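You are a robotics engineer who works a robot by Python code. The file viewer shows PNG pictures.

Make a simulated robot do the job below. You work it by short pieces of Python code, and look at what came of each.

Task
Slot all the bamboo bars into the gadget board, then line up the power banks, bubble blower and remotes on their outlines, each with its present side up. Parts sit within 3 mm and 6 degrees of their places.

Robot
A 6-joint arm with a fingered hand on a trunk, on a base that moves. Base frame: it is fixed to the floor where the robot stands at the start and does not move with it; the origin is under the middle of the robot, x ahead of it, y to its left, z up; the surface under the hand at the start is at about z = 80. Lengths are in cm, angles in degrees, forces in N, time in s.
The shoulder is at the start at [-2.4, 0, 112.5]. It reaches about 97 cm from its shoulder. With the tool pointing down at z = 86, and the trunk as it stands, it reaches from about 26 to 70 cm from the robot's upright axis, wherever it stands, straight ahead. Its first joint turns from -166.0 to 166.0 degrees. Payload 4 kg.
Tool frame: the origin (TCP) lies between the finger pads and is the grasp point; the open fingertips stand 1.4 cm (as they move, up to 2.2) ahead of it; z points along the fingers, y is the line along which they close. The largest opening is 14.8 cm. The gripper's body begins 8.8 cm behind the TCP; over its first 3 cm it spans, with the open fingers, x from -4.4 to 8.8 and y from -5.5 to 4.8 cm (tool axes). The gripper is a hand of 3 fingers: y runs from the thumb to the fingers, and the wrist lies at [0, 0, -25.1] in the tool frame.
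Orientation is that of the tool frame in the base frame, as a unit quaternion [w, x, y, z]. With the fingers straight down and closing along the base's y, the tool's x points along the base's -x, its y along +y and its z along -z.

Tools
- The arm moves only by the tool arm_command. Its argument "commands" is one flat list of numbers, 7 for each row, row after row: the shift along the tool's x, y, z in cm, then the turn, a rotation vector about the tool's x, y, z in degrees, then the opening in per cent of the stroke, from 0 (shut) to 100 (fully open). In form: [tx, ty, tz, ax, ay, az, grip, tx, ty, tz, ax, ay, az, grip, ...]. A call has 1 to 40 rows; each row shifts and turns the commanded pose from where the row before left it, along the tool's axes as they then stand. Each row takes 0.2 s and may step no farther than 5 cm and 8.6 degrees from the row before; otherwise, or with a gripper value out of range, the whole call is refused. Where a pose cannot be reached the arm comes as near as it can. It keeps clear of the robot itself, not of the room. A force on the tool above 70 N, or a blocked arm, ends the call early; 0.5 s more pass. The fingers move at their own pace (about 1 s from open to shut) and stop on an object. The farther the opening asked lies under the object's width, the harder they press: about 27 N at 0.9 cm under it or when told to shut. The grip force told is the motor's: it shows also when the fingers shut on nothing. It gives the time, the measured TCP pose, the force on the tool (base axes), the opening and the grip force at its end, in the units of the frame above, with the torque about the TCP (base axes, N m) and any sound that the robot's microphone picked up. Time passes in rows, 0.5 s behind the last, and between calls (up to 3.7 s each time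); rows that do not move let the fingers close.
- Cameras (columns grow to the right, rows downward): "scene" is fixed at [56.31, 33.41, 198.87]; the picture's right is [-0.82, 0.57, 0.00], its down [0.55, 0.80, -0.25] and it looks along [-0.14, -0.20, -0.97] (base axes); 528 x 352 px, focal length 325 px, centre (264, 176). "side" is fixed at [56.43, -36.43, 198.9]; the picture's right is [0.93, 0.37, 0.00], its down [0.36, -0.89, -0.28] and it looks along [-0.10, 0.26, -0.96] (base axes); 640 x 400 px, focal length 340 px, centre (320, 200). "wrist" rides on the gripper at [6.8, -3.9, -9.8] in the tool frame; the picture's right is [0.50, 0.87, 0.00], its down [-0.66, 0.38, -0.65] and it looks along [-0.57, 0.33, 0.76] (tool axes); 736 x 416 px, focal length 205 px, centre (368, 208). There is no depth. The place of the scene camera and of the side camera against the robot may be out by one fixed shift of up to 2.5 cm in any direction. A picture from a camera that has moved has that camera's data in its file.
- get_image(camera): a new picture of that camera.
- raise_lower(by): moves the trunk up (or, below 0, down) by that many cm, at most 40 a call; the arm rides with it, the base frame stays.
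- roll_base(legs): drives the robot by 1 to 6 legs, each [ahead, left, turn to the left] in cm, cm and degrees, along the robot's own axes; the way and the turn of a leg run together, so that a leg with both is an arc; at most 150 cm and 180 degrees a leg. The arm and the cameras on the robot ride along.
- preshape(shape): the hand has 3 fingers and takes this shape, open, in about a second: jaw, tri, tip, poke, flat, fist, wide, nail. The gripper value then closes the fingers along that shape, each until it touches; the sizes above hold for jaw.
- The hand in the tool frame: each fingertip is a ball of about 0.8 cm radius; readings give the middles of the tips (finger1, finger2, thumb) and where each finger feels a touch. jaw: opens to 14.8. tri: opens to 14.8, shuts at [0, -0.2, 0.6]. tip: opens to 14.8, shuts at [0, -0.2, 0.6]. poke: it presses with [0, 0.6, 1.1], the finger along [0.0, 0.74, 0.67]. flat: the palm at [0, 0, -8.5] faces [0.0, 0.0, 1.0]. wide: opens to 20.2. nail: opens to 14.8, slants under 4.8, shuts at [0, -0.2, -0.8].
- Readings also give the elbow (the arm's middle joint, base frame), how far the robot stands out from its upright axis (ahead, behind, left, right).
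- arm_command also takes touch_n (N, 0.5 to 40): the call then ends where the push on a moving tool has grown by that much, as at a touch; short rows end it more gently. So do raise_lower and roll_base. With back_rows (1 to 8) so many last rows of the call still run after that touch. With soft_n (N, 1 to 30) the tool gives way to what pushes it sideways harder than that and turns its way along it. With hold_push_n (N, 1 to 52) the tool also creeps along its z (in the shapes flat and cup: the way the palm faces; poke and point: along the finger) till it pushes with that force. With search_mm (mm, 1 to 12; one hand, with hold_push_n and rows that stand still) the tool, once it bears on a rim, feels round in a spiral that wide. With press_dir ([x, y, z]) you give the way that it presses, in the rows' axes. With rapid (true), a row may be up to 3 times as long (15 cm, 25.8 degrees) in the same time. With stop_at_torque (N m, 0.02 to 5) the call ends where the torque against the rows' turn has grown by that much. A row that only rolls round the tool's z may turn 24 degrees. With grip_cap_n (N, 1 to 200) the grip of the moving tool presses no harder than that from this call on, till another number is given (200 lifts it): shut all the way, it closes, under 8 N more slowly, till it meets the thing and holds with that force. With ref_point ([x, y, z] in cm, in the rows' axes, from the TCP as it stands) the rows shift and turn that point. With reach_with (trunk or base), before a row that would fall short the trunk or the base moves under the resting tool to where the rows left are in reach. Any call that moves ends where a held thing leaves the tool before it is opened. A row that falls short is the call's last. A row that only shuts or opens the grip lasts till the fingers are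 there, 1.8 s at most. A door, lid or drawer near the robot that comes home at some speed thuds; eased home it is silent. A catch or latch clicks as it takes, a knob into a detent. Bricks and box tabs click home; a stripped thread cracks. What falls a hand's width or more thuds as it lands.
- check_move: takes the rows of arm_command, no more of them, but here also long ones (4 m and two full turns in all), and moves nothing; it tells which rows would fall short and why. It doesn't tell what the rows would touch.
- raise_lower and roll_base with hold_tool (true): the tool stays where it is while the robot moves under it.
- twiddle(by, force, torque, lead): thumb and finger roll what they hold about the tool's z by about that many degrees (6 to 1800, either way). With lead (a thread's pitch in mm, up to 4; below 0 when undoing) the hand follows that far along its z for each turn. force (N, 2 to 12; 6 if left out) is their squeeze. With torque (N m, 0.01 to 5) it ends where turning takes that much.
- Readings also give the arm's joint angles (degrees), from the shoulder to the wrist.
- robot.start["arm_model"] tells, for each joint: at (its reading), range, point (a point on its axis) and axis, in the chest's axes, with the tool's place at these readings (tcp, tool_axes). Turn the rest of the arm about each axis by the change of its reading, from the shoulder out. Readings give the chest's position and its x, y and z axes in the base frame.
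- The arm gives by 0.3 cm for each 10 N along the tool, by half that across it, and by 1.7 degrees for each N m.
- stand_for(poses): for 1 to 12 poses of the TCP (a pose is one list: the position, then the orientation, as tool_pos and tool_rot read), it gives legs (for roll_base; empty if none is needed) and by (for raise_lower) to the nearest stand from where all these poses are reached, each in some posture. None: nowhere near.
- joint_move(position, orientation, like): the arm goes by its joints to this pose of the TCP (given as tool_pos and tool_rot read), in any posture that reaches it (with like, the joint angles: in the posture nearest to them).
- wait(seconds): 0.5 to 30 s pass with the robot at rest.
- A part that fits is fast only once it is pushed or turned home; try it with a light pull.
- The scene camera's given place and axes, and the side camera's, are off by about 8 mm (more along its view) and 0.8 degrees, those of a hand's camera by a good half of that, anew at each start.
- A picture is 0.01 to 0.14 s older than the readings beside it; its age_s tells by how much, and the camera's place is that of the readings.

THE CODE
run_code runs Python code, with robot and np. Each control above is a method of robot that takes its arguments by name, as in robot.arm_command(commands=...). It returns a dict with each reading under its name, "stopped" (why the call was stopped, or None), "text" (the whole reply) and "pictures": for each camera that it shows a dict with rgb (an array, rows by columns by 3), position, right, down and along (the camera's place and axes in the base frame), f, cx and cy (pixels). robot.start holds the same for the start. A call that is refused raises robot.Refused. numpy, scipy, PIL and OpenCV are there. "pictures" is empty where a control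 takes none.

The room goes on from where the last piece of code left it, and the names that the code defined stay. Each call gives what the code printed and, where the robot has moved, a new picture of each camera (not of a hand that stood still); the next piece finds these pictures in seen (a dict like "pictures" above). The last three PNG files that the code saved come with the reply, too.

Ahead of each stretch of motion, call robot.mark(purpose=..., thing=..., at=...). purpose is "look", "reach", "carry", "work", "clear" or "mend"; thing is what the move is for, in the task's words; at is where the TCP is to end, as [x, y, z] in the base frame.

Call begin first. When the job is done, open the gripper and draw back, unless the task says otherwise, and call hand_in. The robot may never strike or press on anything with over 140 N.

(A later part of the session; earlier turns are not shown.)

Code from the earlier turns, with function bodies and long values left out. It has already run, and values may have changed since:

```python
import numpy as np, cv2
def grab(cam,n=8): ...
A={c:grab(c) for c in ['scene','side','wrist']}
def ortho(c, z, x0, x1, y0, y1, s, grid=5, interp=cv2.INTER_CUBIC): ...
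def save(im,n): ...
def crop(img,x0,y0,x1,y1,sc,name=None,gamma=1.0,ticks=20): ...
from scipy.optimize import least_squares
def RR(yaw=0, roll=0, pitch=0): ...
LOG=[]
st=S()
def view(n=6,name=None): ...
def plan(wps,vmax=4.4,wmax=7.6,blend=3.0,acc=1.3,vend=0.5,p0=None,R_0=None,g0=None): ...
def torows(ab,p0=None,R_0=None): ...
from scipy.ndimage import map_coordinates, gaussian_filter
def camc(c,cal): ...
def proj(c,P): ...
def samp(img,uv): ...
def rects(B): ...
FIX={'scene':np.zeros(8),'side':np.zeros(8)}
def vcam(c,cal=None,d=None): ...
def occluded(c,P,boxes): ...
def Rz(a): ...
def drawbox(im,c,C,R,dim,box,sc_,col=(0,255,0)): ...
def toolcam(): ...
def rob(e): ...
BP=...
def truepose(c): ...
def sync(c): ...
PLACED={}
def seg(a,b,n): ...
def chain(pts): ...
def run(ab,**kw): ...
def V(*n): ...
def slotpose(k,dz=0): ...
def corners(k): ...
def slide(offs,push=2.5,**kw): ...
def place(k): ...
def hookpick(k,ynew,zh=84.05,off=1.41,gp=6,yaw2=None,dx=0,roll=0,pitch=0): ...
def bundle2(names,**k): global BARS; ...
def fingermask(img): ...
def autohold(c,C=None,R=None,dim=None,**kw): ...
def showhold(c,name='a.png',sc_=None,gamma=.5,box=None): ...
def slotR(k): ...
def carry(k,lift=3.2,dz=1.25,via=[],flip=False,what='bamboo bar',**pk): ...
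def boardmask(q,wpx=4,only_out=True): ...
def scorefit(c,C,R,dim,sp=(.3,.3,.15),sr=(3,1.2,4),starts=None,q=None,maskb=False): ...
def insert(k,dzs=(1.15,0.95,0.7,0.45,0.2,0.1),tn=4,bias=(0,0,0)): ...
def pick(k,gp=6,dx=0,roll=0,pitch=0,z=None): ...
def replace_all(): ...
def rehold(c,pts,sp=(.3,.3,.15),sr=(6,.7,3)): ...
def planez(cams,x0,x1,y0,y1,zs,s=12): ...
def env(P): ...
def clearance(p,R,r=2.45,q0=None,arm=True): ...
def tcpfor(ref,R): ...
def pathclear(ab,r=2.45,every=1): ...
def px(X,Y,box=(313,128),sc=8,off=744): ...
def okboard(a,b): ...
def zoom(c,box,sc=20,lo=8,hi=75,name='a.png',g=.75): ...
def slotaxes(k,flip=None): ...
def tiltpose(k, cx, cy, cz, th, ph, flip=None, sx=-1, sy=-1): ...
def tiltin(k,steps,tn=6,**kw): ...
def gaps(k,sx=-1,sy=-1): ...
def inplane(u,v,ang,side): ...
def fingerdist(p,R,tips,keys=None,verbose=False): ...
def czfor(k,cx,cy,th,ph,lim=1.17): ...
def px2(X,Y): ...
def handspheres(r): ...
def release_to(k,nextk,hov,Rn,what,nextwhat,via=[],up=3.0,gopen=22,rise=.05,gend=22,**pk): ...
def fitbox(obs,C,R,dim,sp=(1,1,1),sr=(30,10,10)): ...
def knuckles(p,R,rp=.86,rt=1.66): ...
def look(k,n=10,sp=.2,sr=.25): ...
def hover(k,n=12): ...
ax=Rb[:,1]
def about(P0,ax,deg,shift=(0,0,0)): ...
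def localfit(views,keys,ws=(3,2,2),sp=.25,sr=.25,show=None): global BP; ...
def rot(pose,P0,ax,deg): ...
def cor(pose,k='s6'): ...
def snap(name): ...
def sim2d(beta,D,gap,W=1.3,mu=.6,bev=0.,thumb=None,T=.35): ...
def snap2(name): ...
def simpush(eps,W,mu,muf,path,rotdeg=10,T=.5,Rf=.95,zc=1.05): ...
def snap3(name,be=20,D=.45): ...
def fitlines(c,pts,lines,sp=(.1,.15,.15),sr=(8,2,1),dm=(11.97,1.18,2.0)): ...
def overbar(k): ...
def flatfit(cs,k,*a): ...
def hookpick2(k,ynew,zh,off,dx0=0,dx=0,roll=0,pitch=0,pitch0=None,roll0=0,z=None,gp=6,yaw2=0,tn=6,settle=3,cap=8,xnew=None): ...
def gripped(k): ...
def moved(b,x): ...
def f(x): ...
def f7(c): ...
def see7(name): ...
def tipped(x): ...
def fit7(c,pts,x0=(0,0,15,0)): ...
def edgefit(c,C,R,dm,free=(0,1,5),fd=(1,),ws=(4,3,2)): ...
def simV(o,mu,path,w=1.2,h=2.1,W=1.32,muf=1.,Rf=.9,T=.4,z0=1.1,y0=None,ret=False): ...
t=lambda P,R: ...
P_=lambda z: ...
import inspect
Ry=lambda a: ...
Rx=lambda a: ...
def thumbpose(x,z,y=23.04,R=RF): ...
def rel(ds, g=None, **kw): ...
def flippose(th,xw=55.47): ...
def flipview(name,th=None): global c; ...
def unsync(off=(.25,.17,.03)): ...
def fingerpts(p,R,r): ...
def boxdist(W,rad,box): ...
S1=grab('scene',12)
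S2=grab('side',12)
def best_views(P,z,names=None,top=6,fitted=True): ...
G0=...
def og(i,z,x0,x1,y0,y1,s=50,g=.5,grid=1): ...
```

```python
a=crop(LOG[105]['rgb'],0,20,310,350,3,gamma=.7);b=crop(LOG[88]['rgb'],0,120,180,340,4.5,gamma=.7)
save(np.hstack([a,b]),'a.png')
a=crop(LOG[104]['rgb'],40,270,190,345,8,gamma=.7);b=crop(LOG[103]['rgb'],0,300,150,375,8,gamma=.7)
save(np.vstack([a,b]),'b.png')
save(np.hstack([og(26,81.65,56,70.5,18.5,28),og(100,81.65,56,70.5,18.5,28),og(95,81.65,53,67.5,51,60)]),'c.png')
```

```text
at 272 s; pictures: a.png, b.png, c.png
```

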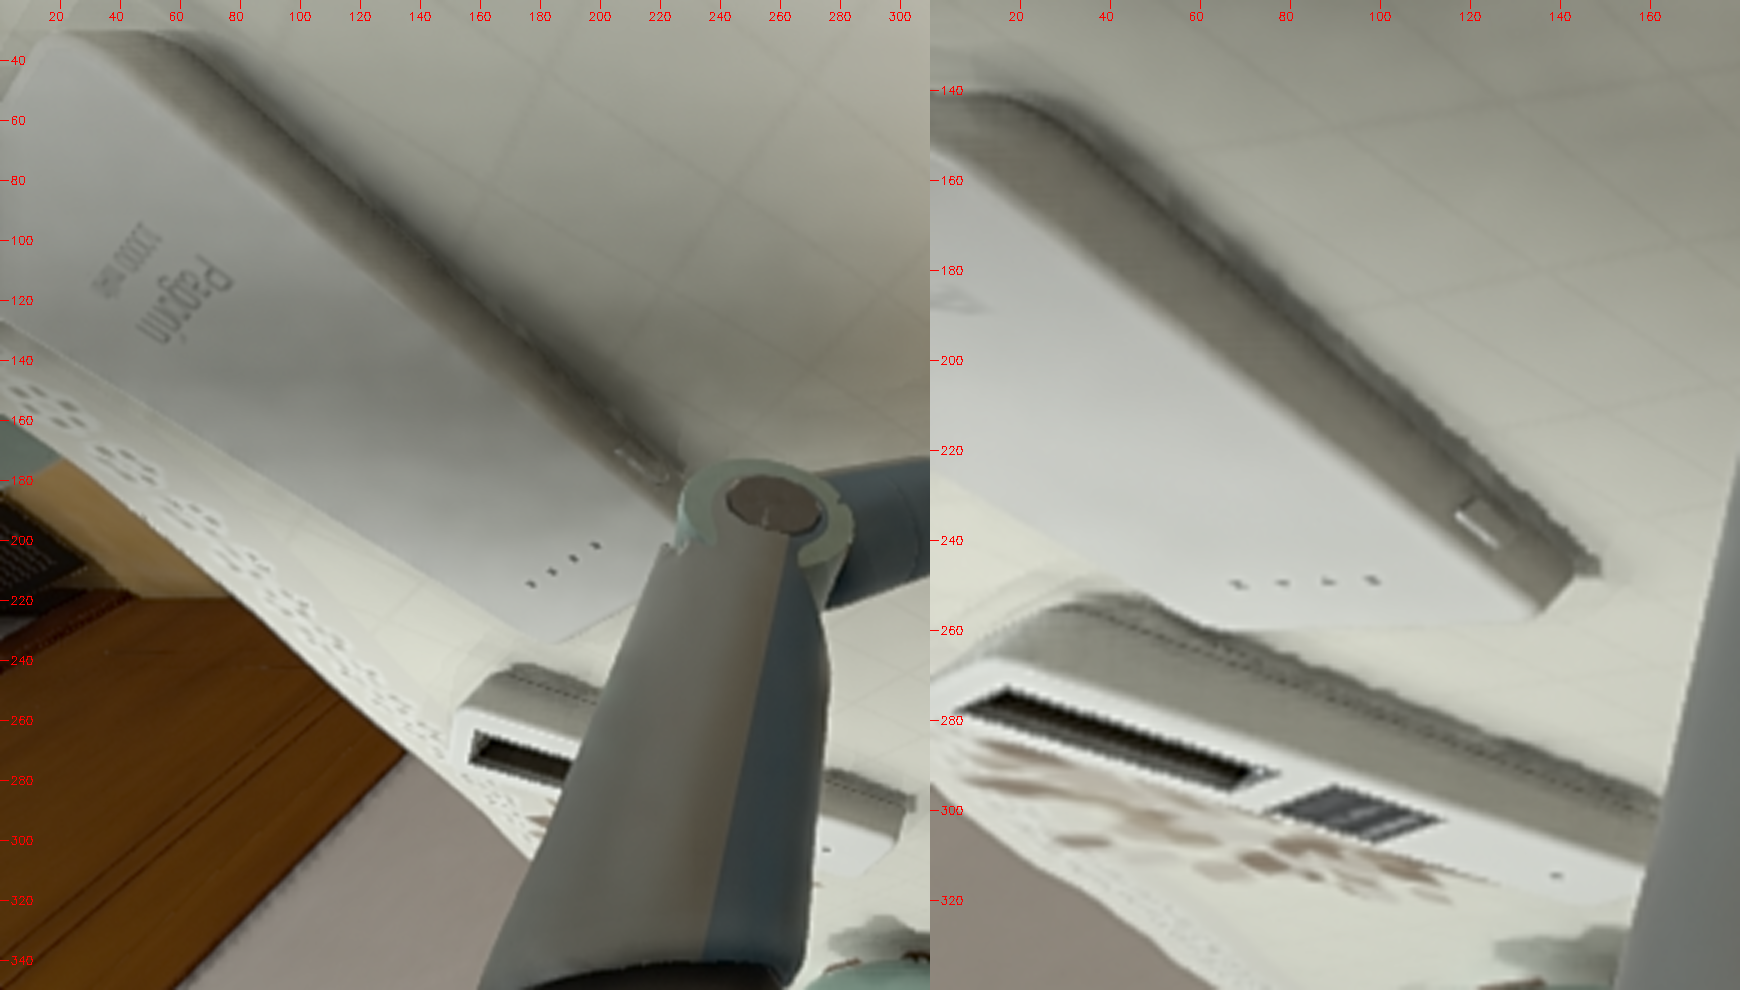

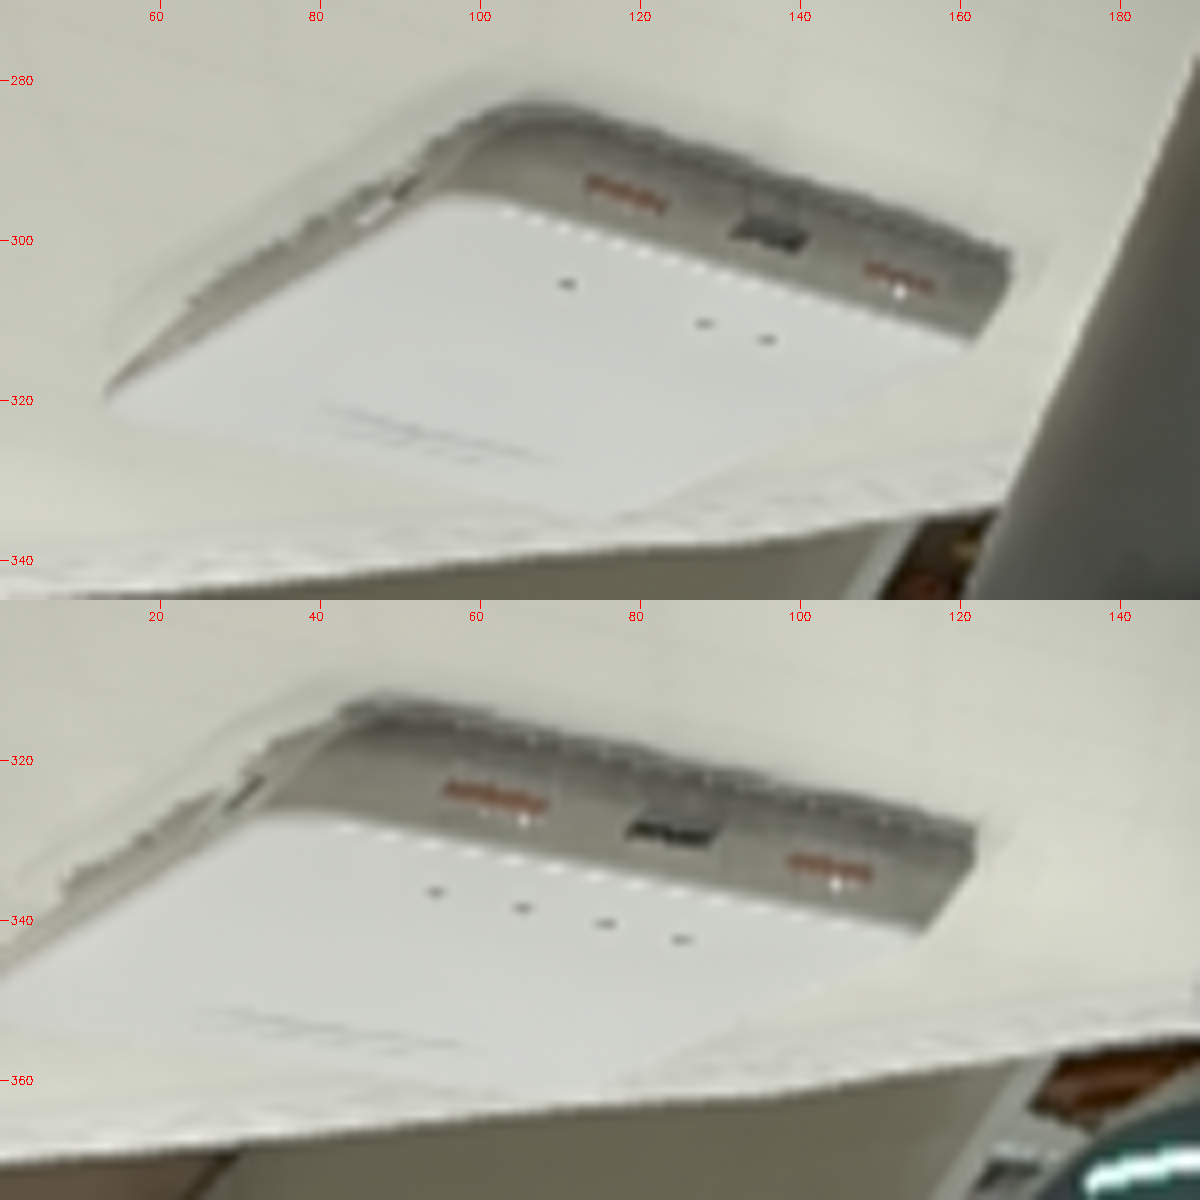

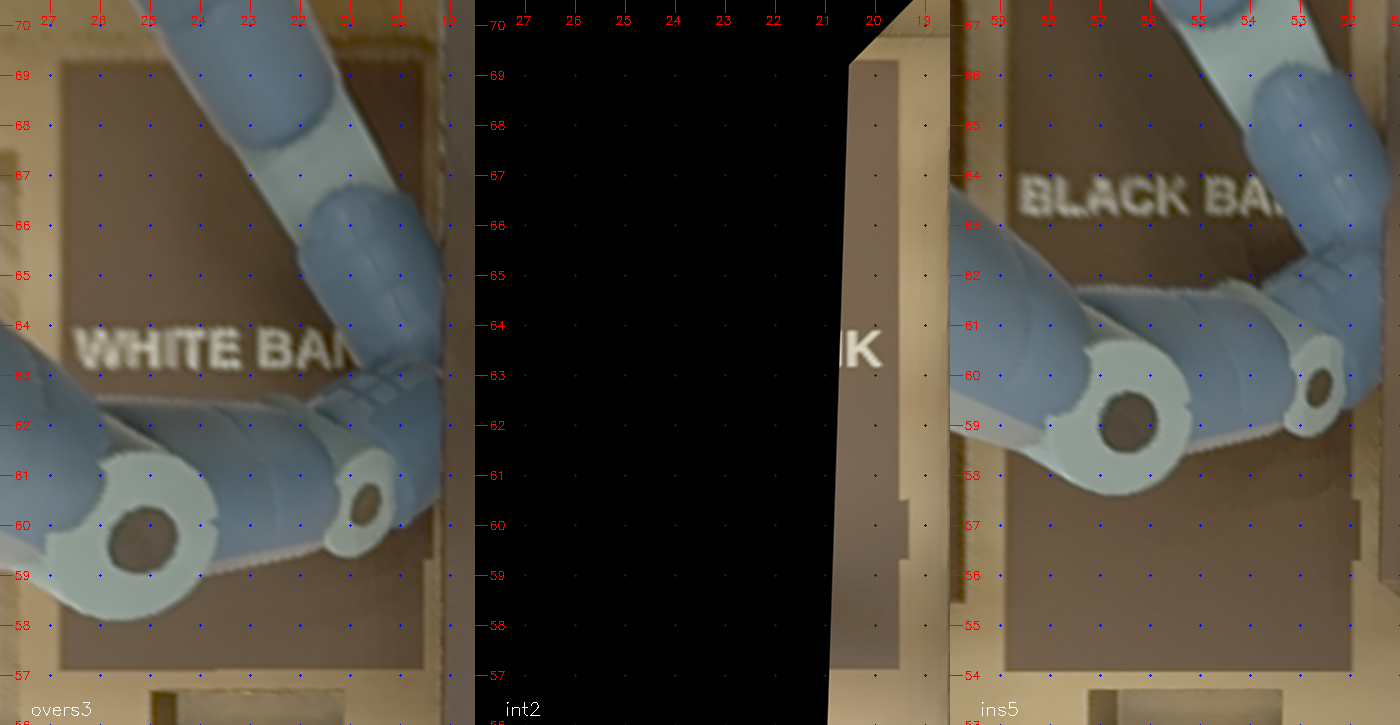

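```python
import matplotlib
matplotlib.use('Agg')
import matplotlib.pyplot as plt
def rrect(L,W,r,step=.15):
    P=[];N=[]
    for sx,sy,a0 in((1,1,0),(-1,1,90),(-1,-1,180),(1,-1,270)):
        c0=np.array([sx*(L/2-r),sy*(W/2-r)])
        for a in np.radians(np.linspace(a0,a0+90,max(2,int(r*1.57/step)))):
            n=np.array([np.cos(a),np.sin(a)]);P.append(c0+r*n);N.append(n)
        n=np.round([np.cos(np.radians(a0+90)),np.sin(np.radians(a0+90))]);t=np.array([-n[1],n[0]]);ln=(L if abs(n[1])>.5 else W)-2*r
        for s_ in np.arange(step,ln-step/2,step): P.append(c0+r*n+t*s_);N.append(n)
    return np.array(P),np.array(N)
def contour(i,k,r):
    x0,x1,y0,y1=rects(BP)[k];P,N=rrect(x1-x0,y1-y0,r);P=P+[(x0+x1)/2,(y0+y1)/2]
    v=LOG[i];q=vcam(v);img=np.log(np.asarray(v['rgb'],float)[...,:2].mean(2,keepdims=True)+5);fm=fingermask(np.asarray(v['rgb'],float))
    ts=np.arange(-.3,.301,.01);out=[]
    for p,n in zip(P,N):
        W=np.c_[p+ts[:,None]*n,np.full(len(ts),81.65)];uv=proj(q,W)
        if not((uv>3)&(uv<[733,413])).all() or fm[uv[:,1].astype(int),uv[:,0].astype(int)].any() or occluded(q,W[[0,-1]]+[0,0,.03],v.get('occ',[])).any(): out.append(np.nan);continue
        g=samp(img,uv)[:,0];lo,hi=g[:8].mean(),g[-8:].mean()
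        out.append(ts[-1]-np.clip((g-lo)/(hi-lo),-.2,1.2).mean()*.6 if hi-lo>.15 else np.nan)
    return P,N,np.array(out)
fig,ax=plt.subplots(2,1,figsize=(15,9))
for a,k,r,ids in((ax[0],'kr',1.1,(40,37,105,20,22)),(ax[1],'rr',1.0,(100,99,116,22,26,105))):
    for i in ids:
        P,N,d=contour(i,k,r);a.plot(d,'.-',label=LOG[i]['name'])
    a.plot(N[:,0]*.1+.2,'k:');a.legend();a.set_ylim(-.25,.35);a.grid()
plt.tight_layout();plt.savefig('a.png',dpi=90)
```

```text
Traceback (most recent call last):
  File "code205", line 1, in <module>
    import matplotlib
ModuleNotFoundError: No module named 'matplotlib'
at 272 s; pictures: none, as the robot has not moved
```

```python
def rrect(L,W,r,step=.15):
    P=[];N=[]
    for sx,sy,a0 in((1,1,0),(-1,1,90),(-1,-1,180),(1,-1,270)):
        c0=np.array([sx*(L/2-r),sy*(W/2-r)])
        for a in np.radians(np.linspace(a0,a0+90,max(2,int(r*1.57/step)))):
            n=np.array([np.cos(a),np.sin(a)]);P.append(c0+r*n);N.append(n)
        n=np.round([np.cos(np.radians(a0+90)),np.sin(np.radians(a0+90))]);t=np.array([-n[1],n[0]]);ln=(L if abs(n[1])>.5 else W)-2*r
        for s_ in np.arange(step,ln-step/2,step): P.append(c0+r*n+t*s_);N.append(n)
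    return np.array(P),np.array(N)
def contour(i,k,r):
    x0,x1,y0,y1=rects(BP)[k];P,N=rrect(x1-x0,y1-y0,r);P=P+[(x0+x1)/2,(y0+y1)/2]
    v=LOG[i];q=vcam(v);img=np.log(np.asarray(v['rgb'],float)[...,:2].mean(2,keepdims=True)+5);fm=fingermask(np.asarray(v['rgb'],float))
    ts=np.arange(-.25,.251,.01);out=[]
    for p,n in zip(P,N):
        W=np.c_[p+ts[:,None]*n,np.full(len(ts),81.65)];uv=proj(q,W)
        if not((uv>3)&(uv<[733,413])).all() or fm[uv[:,1].astype(int),uv[:,0].astype(int)].any() or occluded(q,W[[0,-1]]+[0,0,.03],v.get('occ',[])).any(): out.append(np.nan);continue
        g=samp(img,uv)[:,0];lo,hi=g[:6].mean(),g[-6:].mean()
        out.append(ts[-1]-np.clip((g-lo)/(hi-lo),-.2,1.2).mean()*.5 if hi-lo>.15 else np.nan)
    return P,N,np.array(out)
def plot(curves,lo,hi,W=1400,Hh=420,labels=None):
    im=np.full((Hh,W,3),255,np.uint8);cols=[(255,0,0),(0,150,0),(0,0,255),(200,120,0),(150,0,150),(0,160,160),(0,0,0)]
    for yv in np.linspace(lo,hi,7): r_=int((hi-yv)/(hi-lo)*(Hh-1));cv2.line(im,(0,r_),(W,r_),(220,220,220),1);cv2.putText(im,'%.2f'%yv,(2,r_-2),0,.4,(0,0,0),1)
    for j,d in enumerate(curves):
        for i,v in enumerate(d):
            if np.isfinite(v): cv2.circle(im,(int(40+i/(len(d)-1)*(W-50)),int((hi-v)/(hi-lo)*(Hh-1))),2,cols[j%7],-1)
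        if labels: cv2.putText(im,labels[j],(60+110*j,14),0,.5,cols[j%7],1)
    return im
ims=[]
for k,r,ids in(('kr',1.1,(40,37,105,20,22)),('rr',1.0,(100,99,116,22,26,105))):
    cs=[contour(i,k,r) for i in ids]
    ims.append(plot([x[2] for x in cs]+[cs[0][1][:,0]*.04+.22],-.3,.3,labels=[LOG[i]['name'] for i in ids]+['nx']))
save(np.vstack(ims),'a.png')
```

```text
Traceback (most recent call last):
  File "code206", line 30, in <module>
    cs=[contour(i,k,r) for i in ids]
        ~~~~~~~^^^^^^^
  File "code206", line 17, in contour
    g=samp(img,uv)[:,0];lo,hi=g[:6].mean(),g[-6:].mean()
      ~~~~^^^^^^^^
  File "code11", line 21, in samp
    return np.stack([map_coordinates(img[...,k],[uv[...,1]-.5,uv[...,0]-.5],order=1,mode='nearest') for k in range(3)],-1)
                                     ~~~^^^^^^^
IndexError: index 1 is out of bounds for axis 2 with size 1
at 272 s; pictures: none, as the robot has not moved
```

```python
_samp=samp
def samp(img,uv): return np.stack([map_coordinates(img[...,k],[uv[...,1]-.5,uv[...,0]-.5],order=1,mode='nearest') for k in range(img.shape[2])],-1)
ims=[]
for k,r,ids in(('kr',1.1,(40,37,105,20,22)),('rr',1.0,(100,99,116,22,26,105))):
    cs=[contour(i,k,r) for i in ids]
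    ims.append(plot([x[2] for x in cs]+[cs[0][1][:,0]*.04+.22],-.3,.3,labels=[LOG[i]['name'] for i in ids]+['nx']))
save(np.vstack(ims),'a.png')
```

```text
at 272 s; pictures: a.png
```

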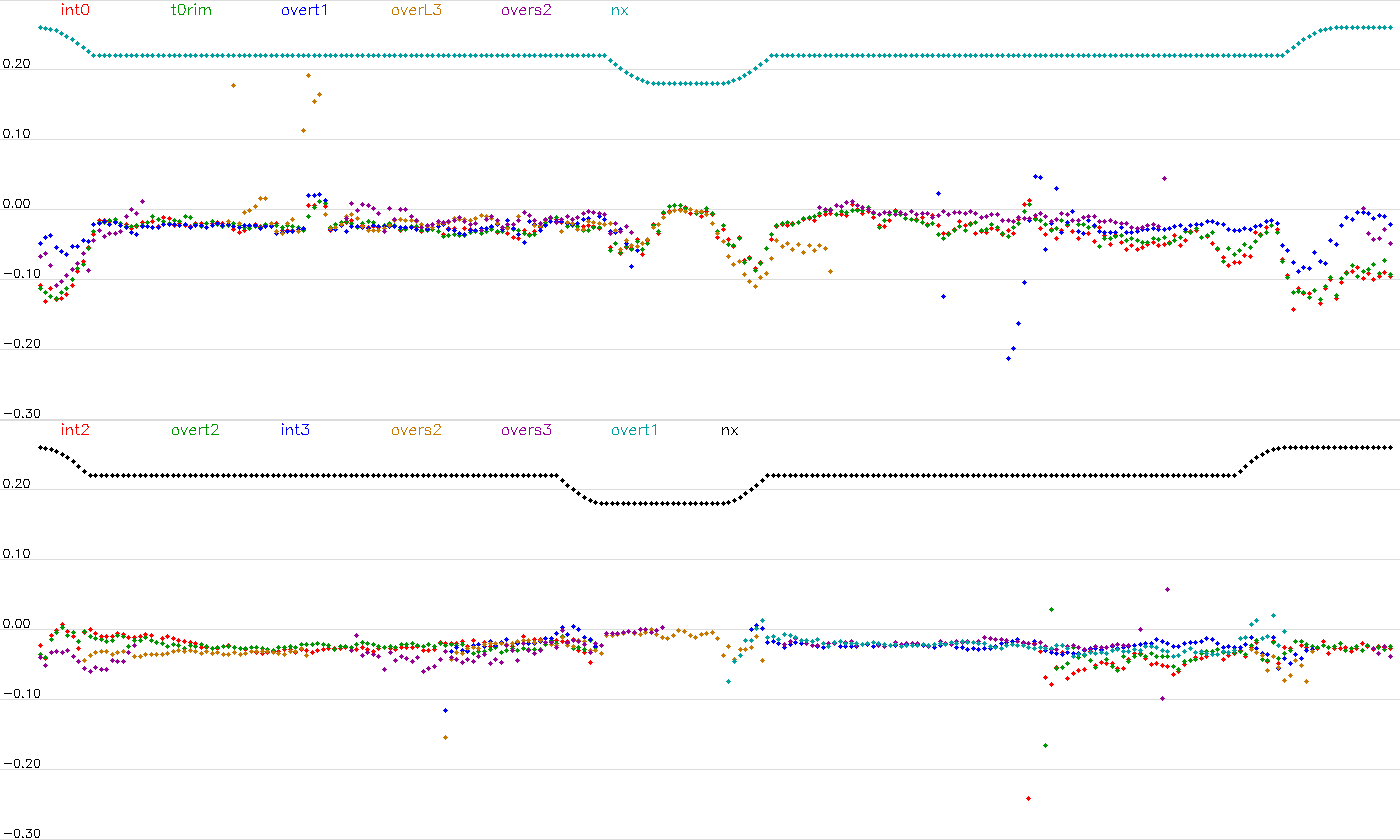

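```python
from scipy.spatial import ConvexHull
def gpts(D,n=7):
    # surface points of a rounded box; origin at the middle of its underside
    L,W,h,rc,rt,rb=D['L'],D['W'],D['h'],D['rc'],D['rt'],D['rb'];out=[]
    prof=[(rb*(1-np.sin(a)),rb*(1-np.cos(a))) for a in np.linspace(0,np.pi/2,4)]+[(rt*(1-np.cos(a)),h-rt*(1-np.sin(a))) for a in np.linspace(0,np.pi/2,5)]
    for ins,z in prof:
        for sx,sy,a0 in((1,1,0),(-1,1,90),(-1,-1,180),(1,-1,270)):
            for a in np.radians(np.linspace(a0,a0+90,n)):
                out.append([sx*(L/2-rc)+(rc-ins)*np.cos(a),sy*(W/2-rc)+(rc-ins)*np.sin(a),z])
    return np.array(out)
def silh(q,C,R,D,step=4):
    U=gpts(D);Pw=C+U@R.T
    z=(Pw-q['position'])@q['along'];k=np.where(z>1.5)[0];uv=proj(q,Pw[k]);hv=ConvexHull(uv).vertices;out=[]
    for a,b in zip(hv,np.roll(hv,-1)):
        d=uv[b]-uv[a];ln=np.linalg.norm(d)
        if ln<.8: continue
        m=max(1,int(round(ln/step)));n=np.array([d[1],-d[0]])/ln
        if ln<step/2 and a%3: continue
        for t in (np.arange(m)+.5)/m:
            s_=t/z[k[b]]/(t/z[k[b]]+(1-t)/z[k[a]]);out.append((k[a],k[b],s_,n[0],n[1]))
    return np.array(out),uv[hv]
def silpts(S_,C,R,D):
    U=gpts(D);P=U[S_[:,0].astype(int)]*(1-S_[:,2:3])+U[S_[:,1].astype(int)]*S_[:,2:3];return C+P@R.T,P
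def gedges(v,q,C,R,D,w,pol=0,use=None,thr=.012,fmask=True):
    S_,_=silh(q,C,R,D);Pw,U=silpts(S_,C,R,D);uv=proj(q,Pw);n=S_[:,3:5]
    if 'lg' not in v: v['lg']=gaussian_filter(np.log(np.asarray(v['rgb'],float)+10),(.6,.6,0));v['fm']=fingermask(np.asarray(v['rgb'],float))
    ts=np.arange(-w,w+.01,.25);tn=np.stack([-n[:,1],n[:,0]],1)
    G=sum(samp(v['lg'],uv[:,None]+(ts[None,:,None]+.5)*n[:,None]+o*tn[:,None])-samp(v['lg'],uv[:,None]+(ts[None,:,None]-.5)*n[:,None]+o*tn[:,None]) for o in(-1.5,0,1.5))/3
    M=np.linalg.norm(G,axis=2)/1.73
    if callable(pol): pl=pol(U);M=np.where(pl[:,None]==0,M,np.clip(G.mean(2)*pl[:,None],0,None))
    elif pol: M=np.clip(G.mean(2)*pol,0,None)
    Mw=M*np.exp(-.5*(ts/(w*1.2))**2);j=Mw.argmax(1);i=np.arange(len(j));ok=(j>0)&(j<len(ts)-1)&(M[i,j]>thr)&((uv>w+2)&(uv<[734-w,414-w])).all(1)
    if fmask:
        for o in(-w,0,w):
            p=np.clip(uv+o*n,0,[735,415]).astype(int);ok&=~v['fm'][p[:,1],p[:,0]]
    if use is not None: ok&=use(U,uv)
    return S_[ok],uv[ok]+ts[j[ok]][:,None]*n[ok]
def gdraw(v,C,R,D,pts=None,sc_=None,gamma=.7,box=None,maxw=800,maxh=520,top=True):
    q=vcam(v);_,hull=silh(q,C,R,D)
    if box is None:
        lo=np.maximum(hull.min(0)-12,0).astype(int);hi=np.minimum(hull.max(0)+12,[736,416]).astype(int);box=(lo[0],lo[1],hi[0],hi[1])
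    sc_=sc_ or min(8,maxw/(box[2]-box[0]),maxh/(box[3]-box[1]));im=crop(v['rgb'],*box,sc_,gamma=gamma)
    f=lambda uv:((uv-box[:2])*sc_*16-8).astype(np.int32)
    cv2.polylines(im,[f(hull)],True,(0,255,0),1,cv2.LINE_AA,4)
    if top:
        U=gpts(D)[6*28:7*28];Pw=C+U@R.T
        if ((Pw-q['position'])@q['along']).min()>1.5: cv2.polylines(im,[f(proj(q,Pw))],True,(255,255,0),1,cv2.LINE_AA,4)
    if pts is not None:
        for m in pts: cv2.circle(im,tuple(f(m).tolist()),24,(255,0,0),-1,cv2.LINE_AA,4)
    return im
def tile(ims,cols=2):
    h=max(i.shape[0] for i in ims);w=max(i.shape[1] for i in ims);ims=[np.pad(i,((0,h-i.shape[0]),(0,w-i.shape[1]),(0,0))) for i in ims]
    while len(ims)%cols: ims.append(np.zeros_like(ims[0]))
    return np.vstack([np.hstack(ims[i:i+cols]) for i in range(0,len(ims),cols)])
def gfit(views,g,D,sig,ws=(6,4,3,2),pol=0,use=None,name='a.png',gamma=.7,**kw):
    # g=[x,y,z0,yaw] of a thing that lies flat; sig: dict of the free values
    keys=list(sig);base=dict(D,x=g[0],y=g[1],z=g[2],yaw=g[3]);x0=np.array([base[k] for k in keys]);x=x0.copy();sg=np.array([sig[k] for k in keys])
    def un(x): d=dict(base,**dict(zip(keys,x)));return np.array([d['x'],d['y'],d['z']]),Rz(d['yaw']),d
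    qs=[vcam(v) for v in views]
    for w in ws:
        obs=[gedges(v,q,*un(x),w,pol,use,**kw) for v,q in zip(views,qs)]
        def res(x): return [np.sum((proj(q,silpts(S_,*un(x))[0])-m)*S_[:,3:5],1) for q,(S_,m) in zip(qs,obs)]
        x=least_squares(lambda x:np.r_[rob(np.concatenate(res(x))/.6),(x-x0)/sg],x,x_scale=np.minimum(sg,.1)).x
    C,R,d=un(x);print('  n',[len(e) for e in res(x)],'med',[round(float(np.median(np.abs(e))),2) for e in res(x) if len(e)],{k:round(float(d[k]),2) for k in keys})
    if name: save(tile([gdraw(v,C,R,d,m,gamma=gamma,maxw=800 if len(views)>1 else 1400,maxh=480 if len(views)>2 else 900) for v,(S_,m) in zip(views,obs)],2 if len(views)>1 else 1),name)
    return [d['x'],d['y'],d['z'],d['yaw']],{k:d[k] for k in D}
GD={'wb':dict(L=12.2,W=7.27,h=1.5,rc=.9,rt=.2,rb=.2)}
GP={'wb':[36.05,6.05,80.3,117.5]}   # the thing's +x points to the end that goes to the far side
g,D=gfit([LOG[i] for i in(100,105,88,104)],GP['wb'],GD['wb'],dict(x=.5,y=.5,yaw=3,h=.3,z=.1,rc=.3),ws=(8,5,3,2))
```

```text
n [85, 131, 73, 65] med [0.36, 0.33, 0.75, 0.41] {'x': 36.1, 'y': 6.13, 'yaw': 118.91, 'h': 1.7, 'z': 80.16, 'rc': 1.18}
at 272 s; pictures: a.png
```

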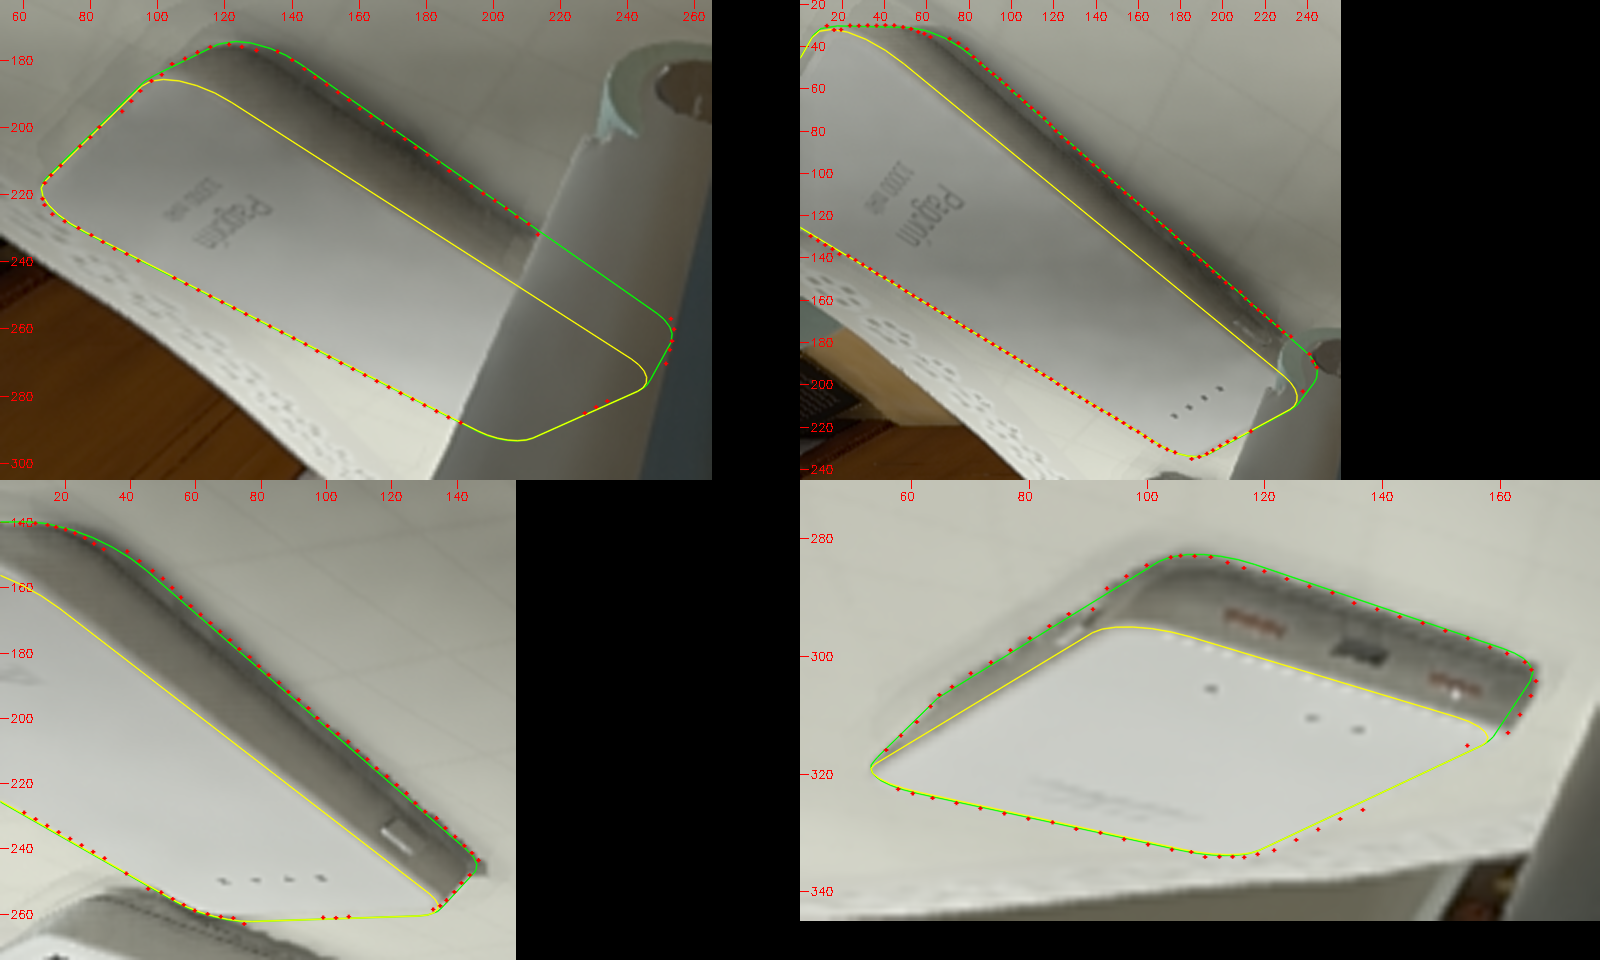

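```python
GP['wb']=[36.05,6.1,80.35,118.9];GD['wb']=dict(L=12.2,W=7.27,h=1.5,rc=1.0,rt=.2,rb=.2)
def gframe(g,dx,dy,z): p=np.array([g[0],g[1],0])+Rz(g[3])@[dx,dy,0];p[2]=z;return p
g=GP['wb'];hov=gframe(g,-1.8,0,85.3);Rn=RR(g[3]-90)
robot.mark(purpose='clear',thing='short bamboo bar',at=[56.0,22.0,86.5])
p0=st.p.copy()
ab=[(p0+[0,.12,.03],st.R,8),(p0+[0,.35,.08],st.R,13),(p0+[0,.4,.15],st.R,15),(p0+[0,.4,.9],st.R,17)]
ab+=plan([(p0+[-.3,.3,3.2],None,22),(hov+[3,3,2.0],Rn,66),(hov,Rn,66)],p0=ab[-1][0],R_0=st.R,g0=17,blend=1.8);ab.append(ab[-1])
t=robot.check_move(commands=torows(ab))['text'];print(t[:100]);assert t.startswith('every row')
place('t3')
robot.mark(purpose='reach',thing='white power bank',at=[float(x) for x in gframe(g,-1.8,0,82.2).round(1)])
r=run(ab)
c=view(10,'overwb');c['d']=np.array([-.22,-.18,0,0,0,0]);sync(c)
save(crop(c['rgb'],0,0,736,416,2,gamma=.8),'a.png')
```

```text
every row is in reach
fingertips at the last pose, as now bent (base frame): [[35.9, 4.7, 84.8], [38
t 276.2 stop None | p [37.12, 4.79, 85.44] rv [-0.1  0.  28.7] F [0.7, 0.2, -0.4] M [0.01, -0.01, -0.02] gap 9.67 gf 0.0
    {'fingertips': [[4.87, 2.81, 0.68], [-4.92, 2.83, 0.61], [-0.01, -5.6, 0.6]], 'joint angles': [9.1, 22.4, 0.0, 136.2, 5.2, 13.8, -132.9], "joints allow a turn about the tool's z of": [300.0, -40.0], 'robot x, y, heading': [6.33, 9.77, 0.0], 'chest position': [0.61, 10.1, 112.92]}
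    rows 15 err [0.2  0.27 0.14]
   pose [36.87  4.64 85.46] [-0.1  -0.04 28.78]
at 276 s; pictures: scene, wrist, side, a.png
```

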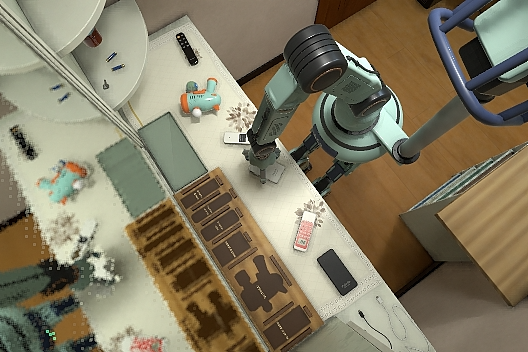

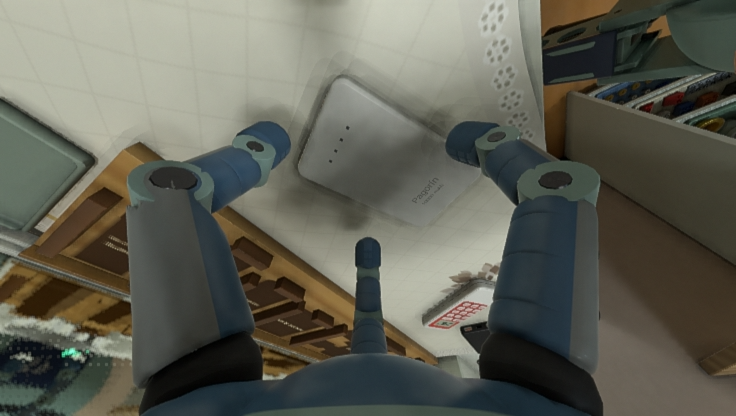

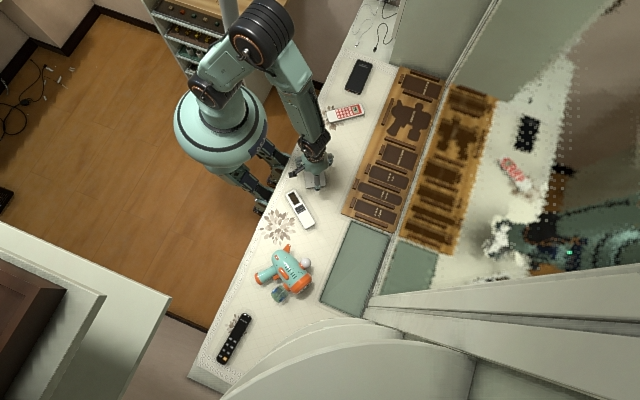

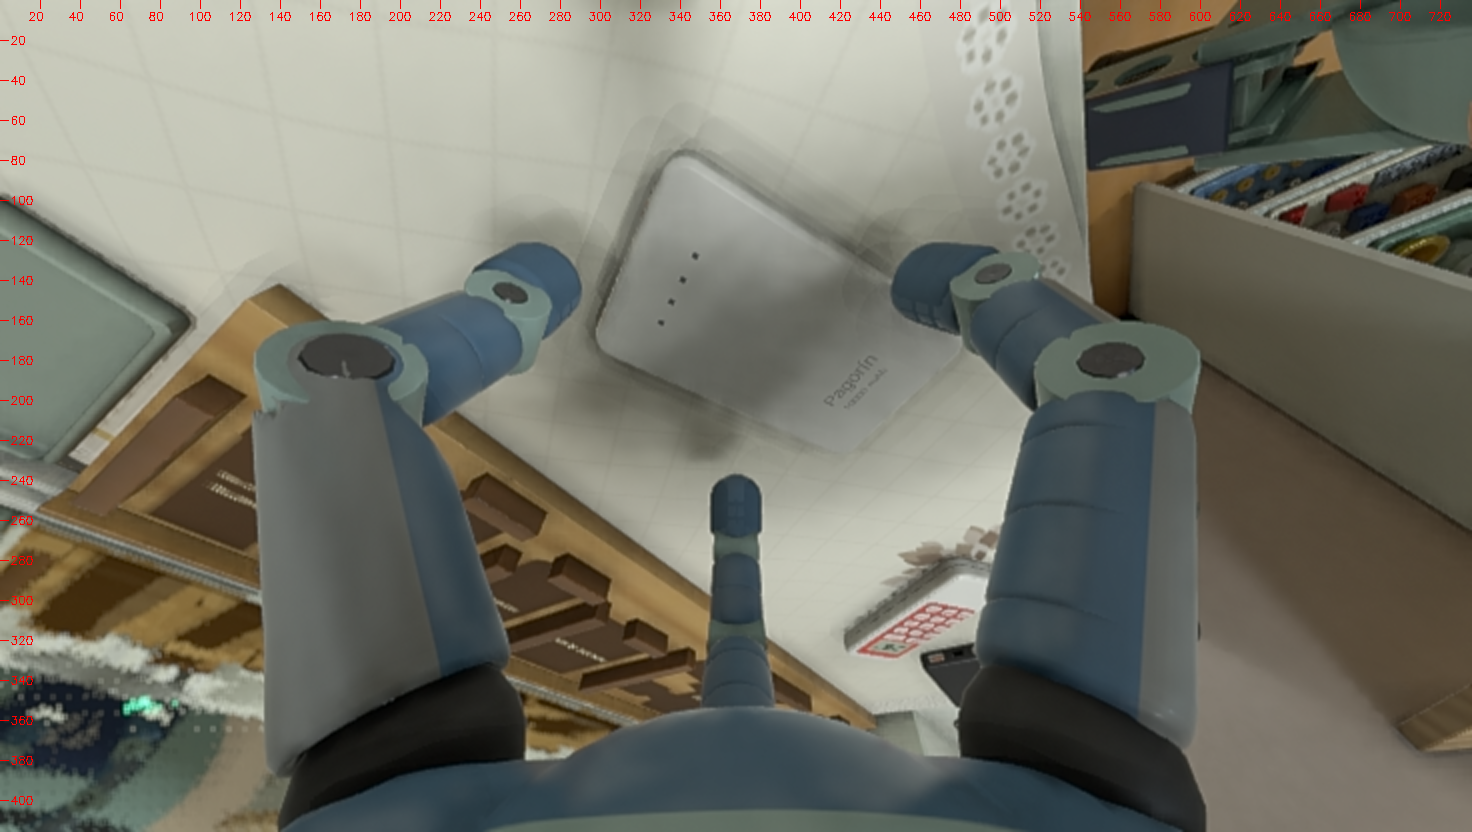

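```python
def geomask(v,grow=.2):
    tc=toolcam();m=np.zeros((416,736),np.uint8)
    for t,a in zip(v['tips'],np.radians([30,150,270])):
        e=np.array([np.cos(a),np.sin(a),0]);r=t@e
        dip=np.interp(r,[.85,1.7,2.45,5.9,8.2],[2.75,2.95,3.7,6.8,8.1]);pip=np.interp(r,[.85,1.7,2.45,5.9,8.2],[4.4,4.9,5.3,6.9,6.9])
        P=[np.r_[t+e*.15+[0,0,.1],.97],np.r_[e*dip+[0,0,-.95],1.1],np.r_[e*pip+[0,0,-3.7],1.4],np.r_[e*4.2+[0,0,-8.5],1.4]]
        for i in range(3):
            for s_ in np.linspace(P[i],P[i+1],12):
                d=s_[:3]-tc['position'];dn=np.linalg.norm(d);u=np.cross(d,[0,0,1.]);u/=np.linalg.norm(u);w=np.cross(d/dn,u);an=np.linspace(0,6.28,14)
                W=s_[:3]+(s_[3]+grow)*1.03*(np.cos(an)[:,None]*u+np.sin(an)[:,None]*w)
                if ((W-tc['position'])@tc['along']).min()>.5: cv2.fillPoly(m,[np.clip(proj(tc,W),-3000,3000).astype(np.int32)],1)
    m[350:,200:540]=1
    return m>0
def prep(v):
    v['lg']=gaussian_filter(np.log(np.asarray(v['rgb'],float)+10),(.6,.6,0));v['fm']=geomask(v);return v
prep(c)
topo=lambda U,uv:U[:,2]>.6
g,D=gfit([c],GP['wb'],GD['wb'],dict(x=.5,y=.5,yaw=3,h=.2,rc=.2),ws=(6,4,3,2),use=topo)
im=crop(c['rgb'],0,0,736,416,2,gamma=.7);q=vcam(c)
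for k in PLACED: drawbox(im,q,*PLACED[k],(0,0,736,416),2,(255,0,255))
cs,_=cv2.findContours(cv2.resize(c['fm'].astype(np.uint8),None,fx=2,fy=2),cv2.RETR_LIST,cv2.CHAIN_APPROX_SIMPLE);cv2.drawContours(im,cs,-1,(255,0,0),1)
save(im,'b.png')
```

```text
n [79] med [0.25] {'x': 35.42, 'y': 5.91, 'yaw': 118.33, 'h': 1.83, 'rc': 0.82}
at 276 s; pictures: a.png, b.png
```

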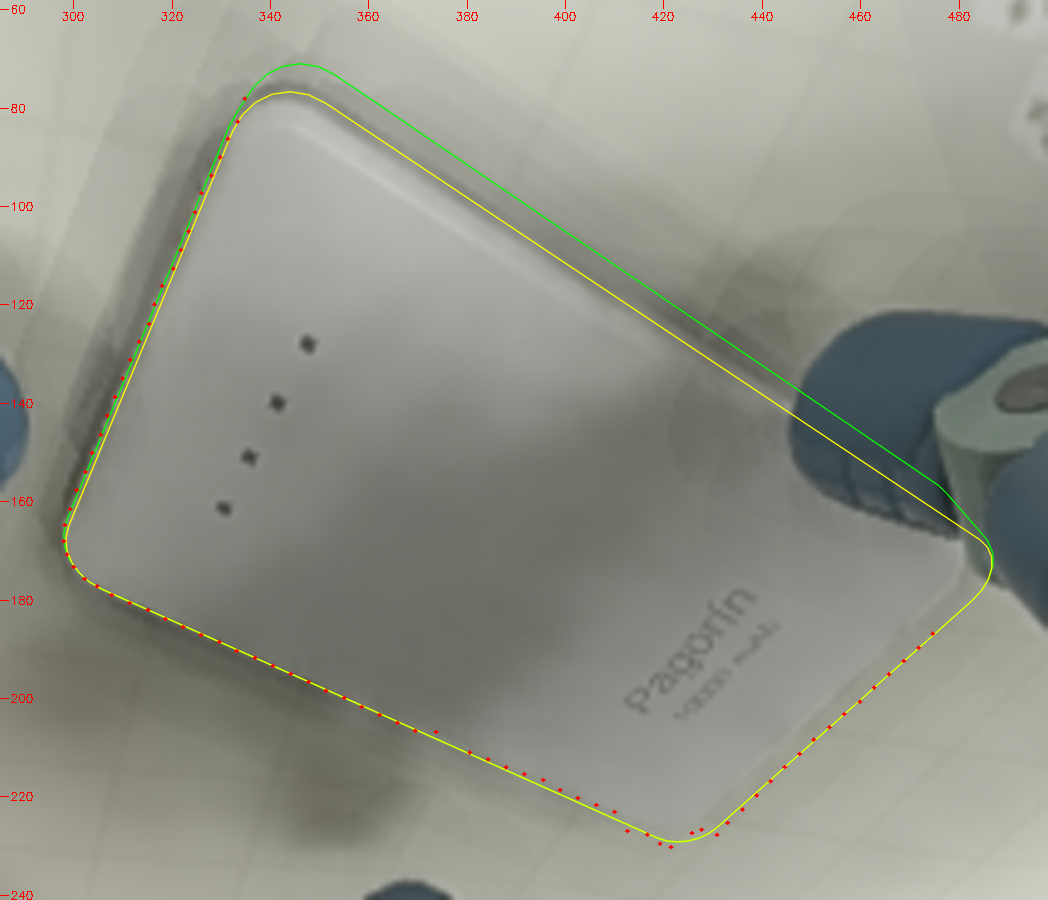

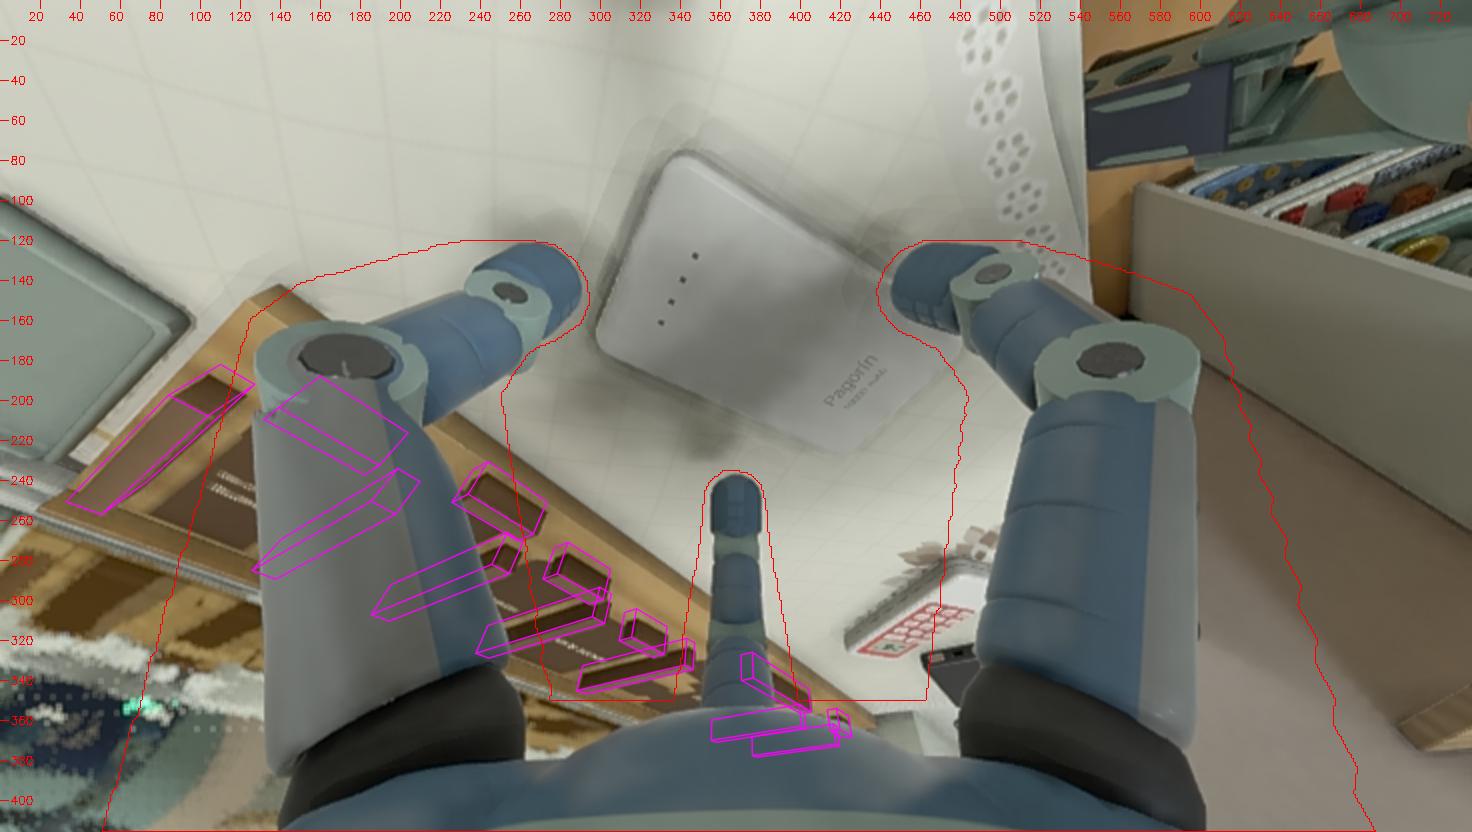

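```python
for i in(100,105,88,104): prep(LOG[i])
g,D=gfit([c],GP['wb'],GD['wb'],dict(x=.5,y=.5,yaw=3),ws=(4,3,2),use=lambda U,uv:(U[:,2]>.6)&(U[:,0]<5))
g2,D2=gfit([c,LOG[100],LOG[105],LOG[88]],g,GD['wb'],dict(x=.5,y=.5,yaw=3,h=.3,rc=.3),ws=(3,2,2),use=lambda U,uv:(U[:,2]>.9),name='b.png')
```

```text
n [57] med [0.31] {'x': 35.65, 'y': 6.02, 'yaw': 118.15}
  n [75, 32, 42, 32] med [0.3, 0.31, 0.3, 0.52] {'x': 35.72, 'y': 6.04, 'yaw': 118.94, 'h': 1.34, 'rc': 0.86}
at 276 s; pictures: a.png, b.png
```

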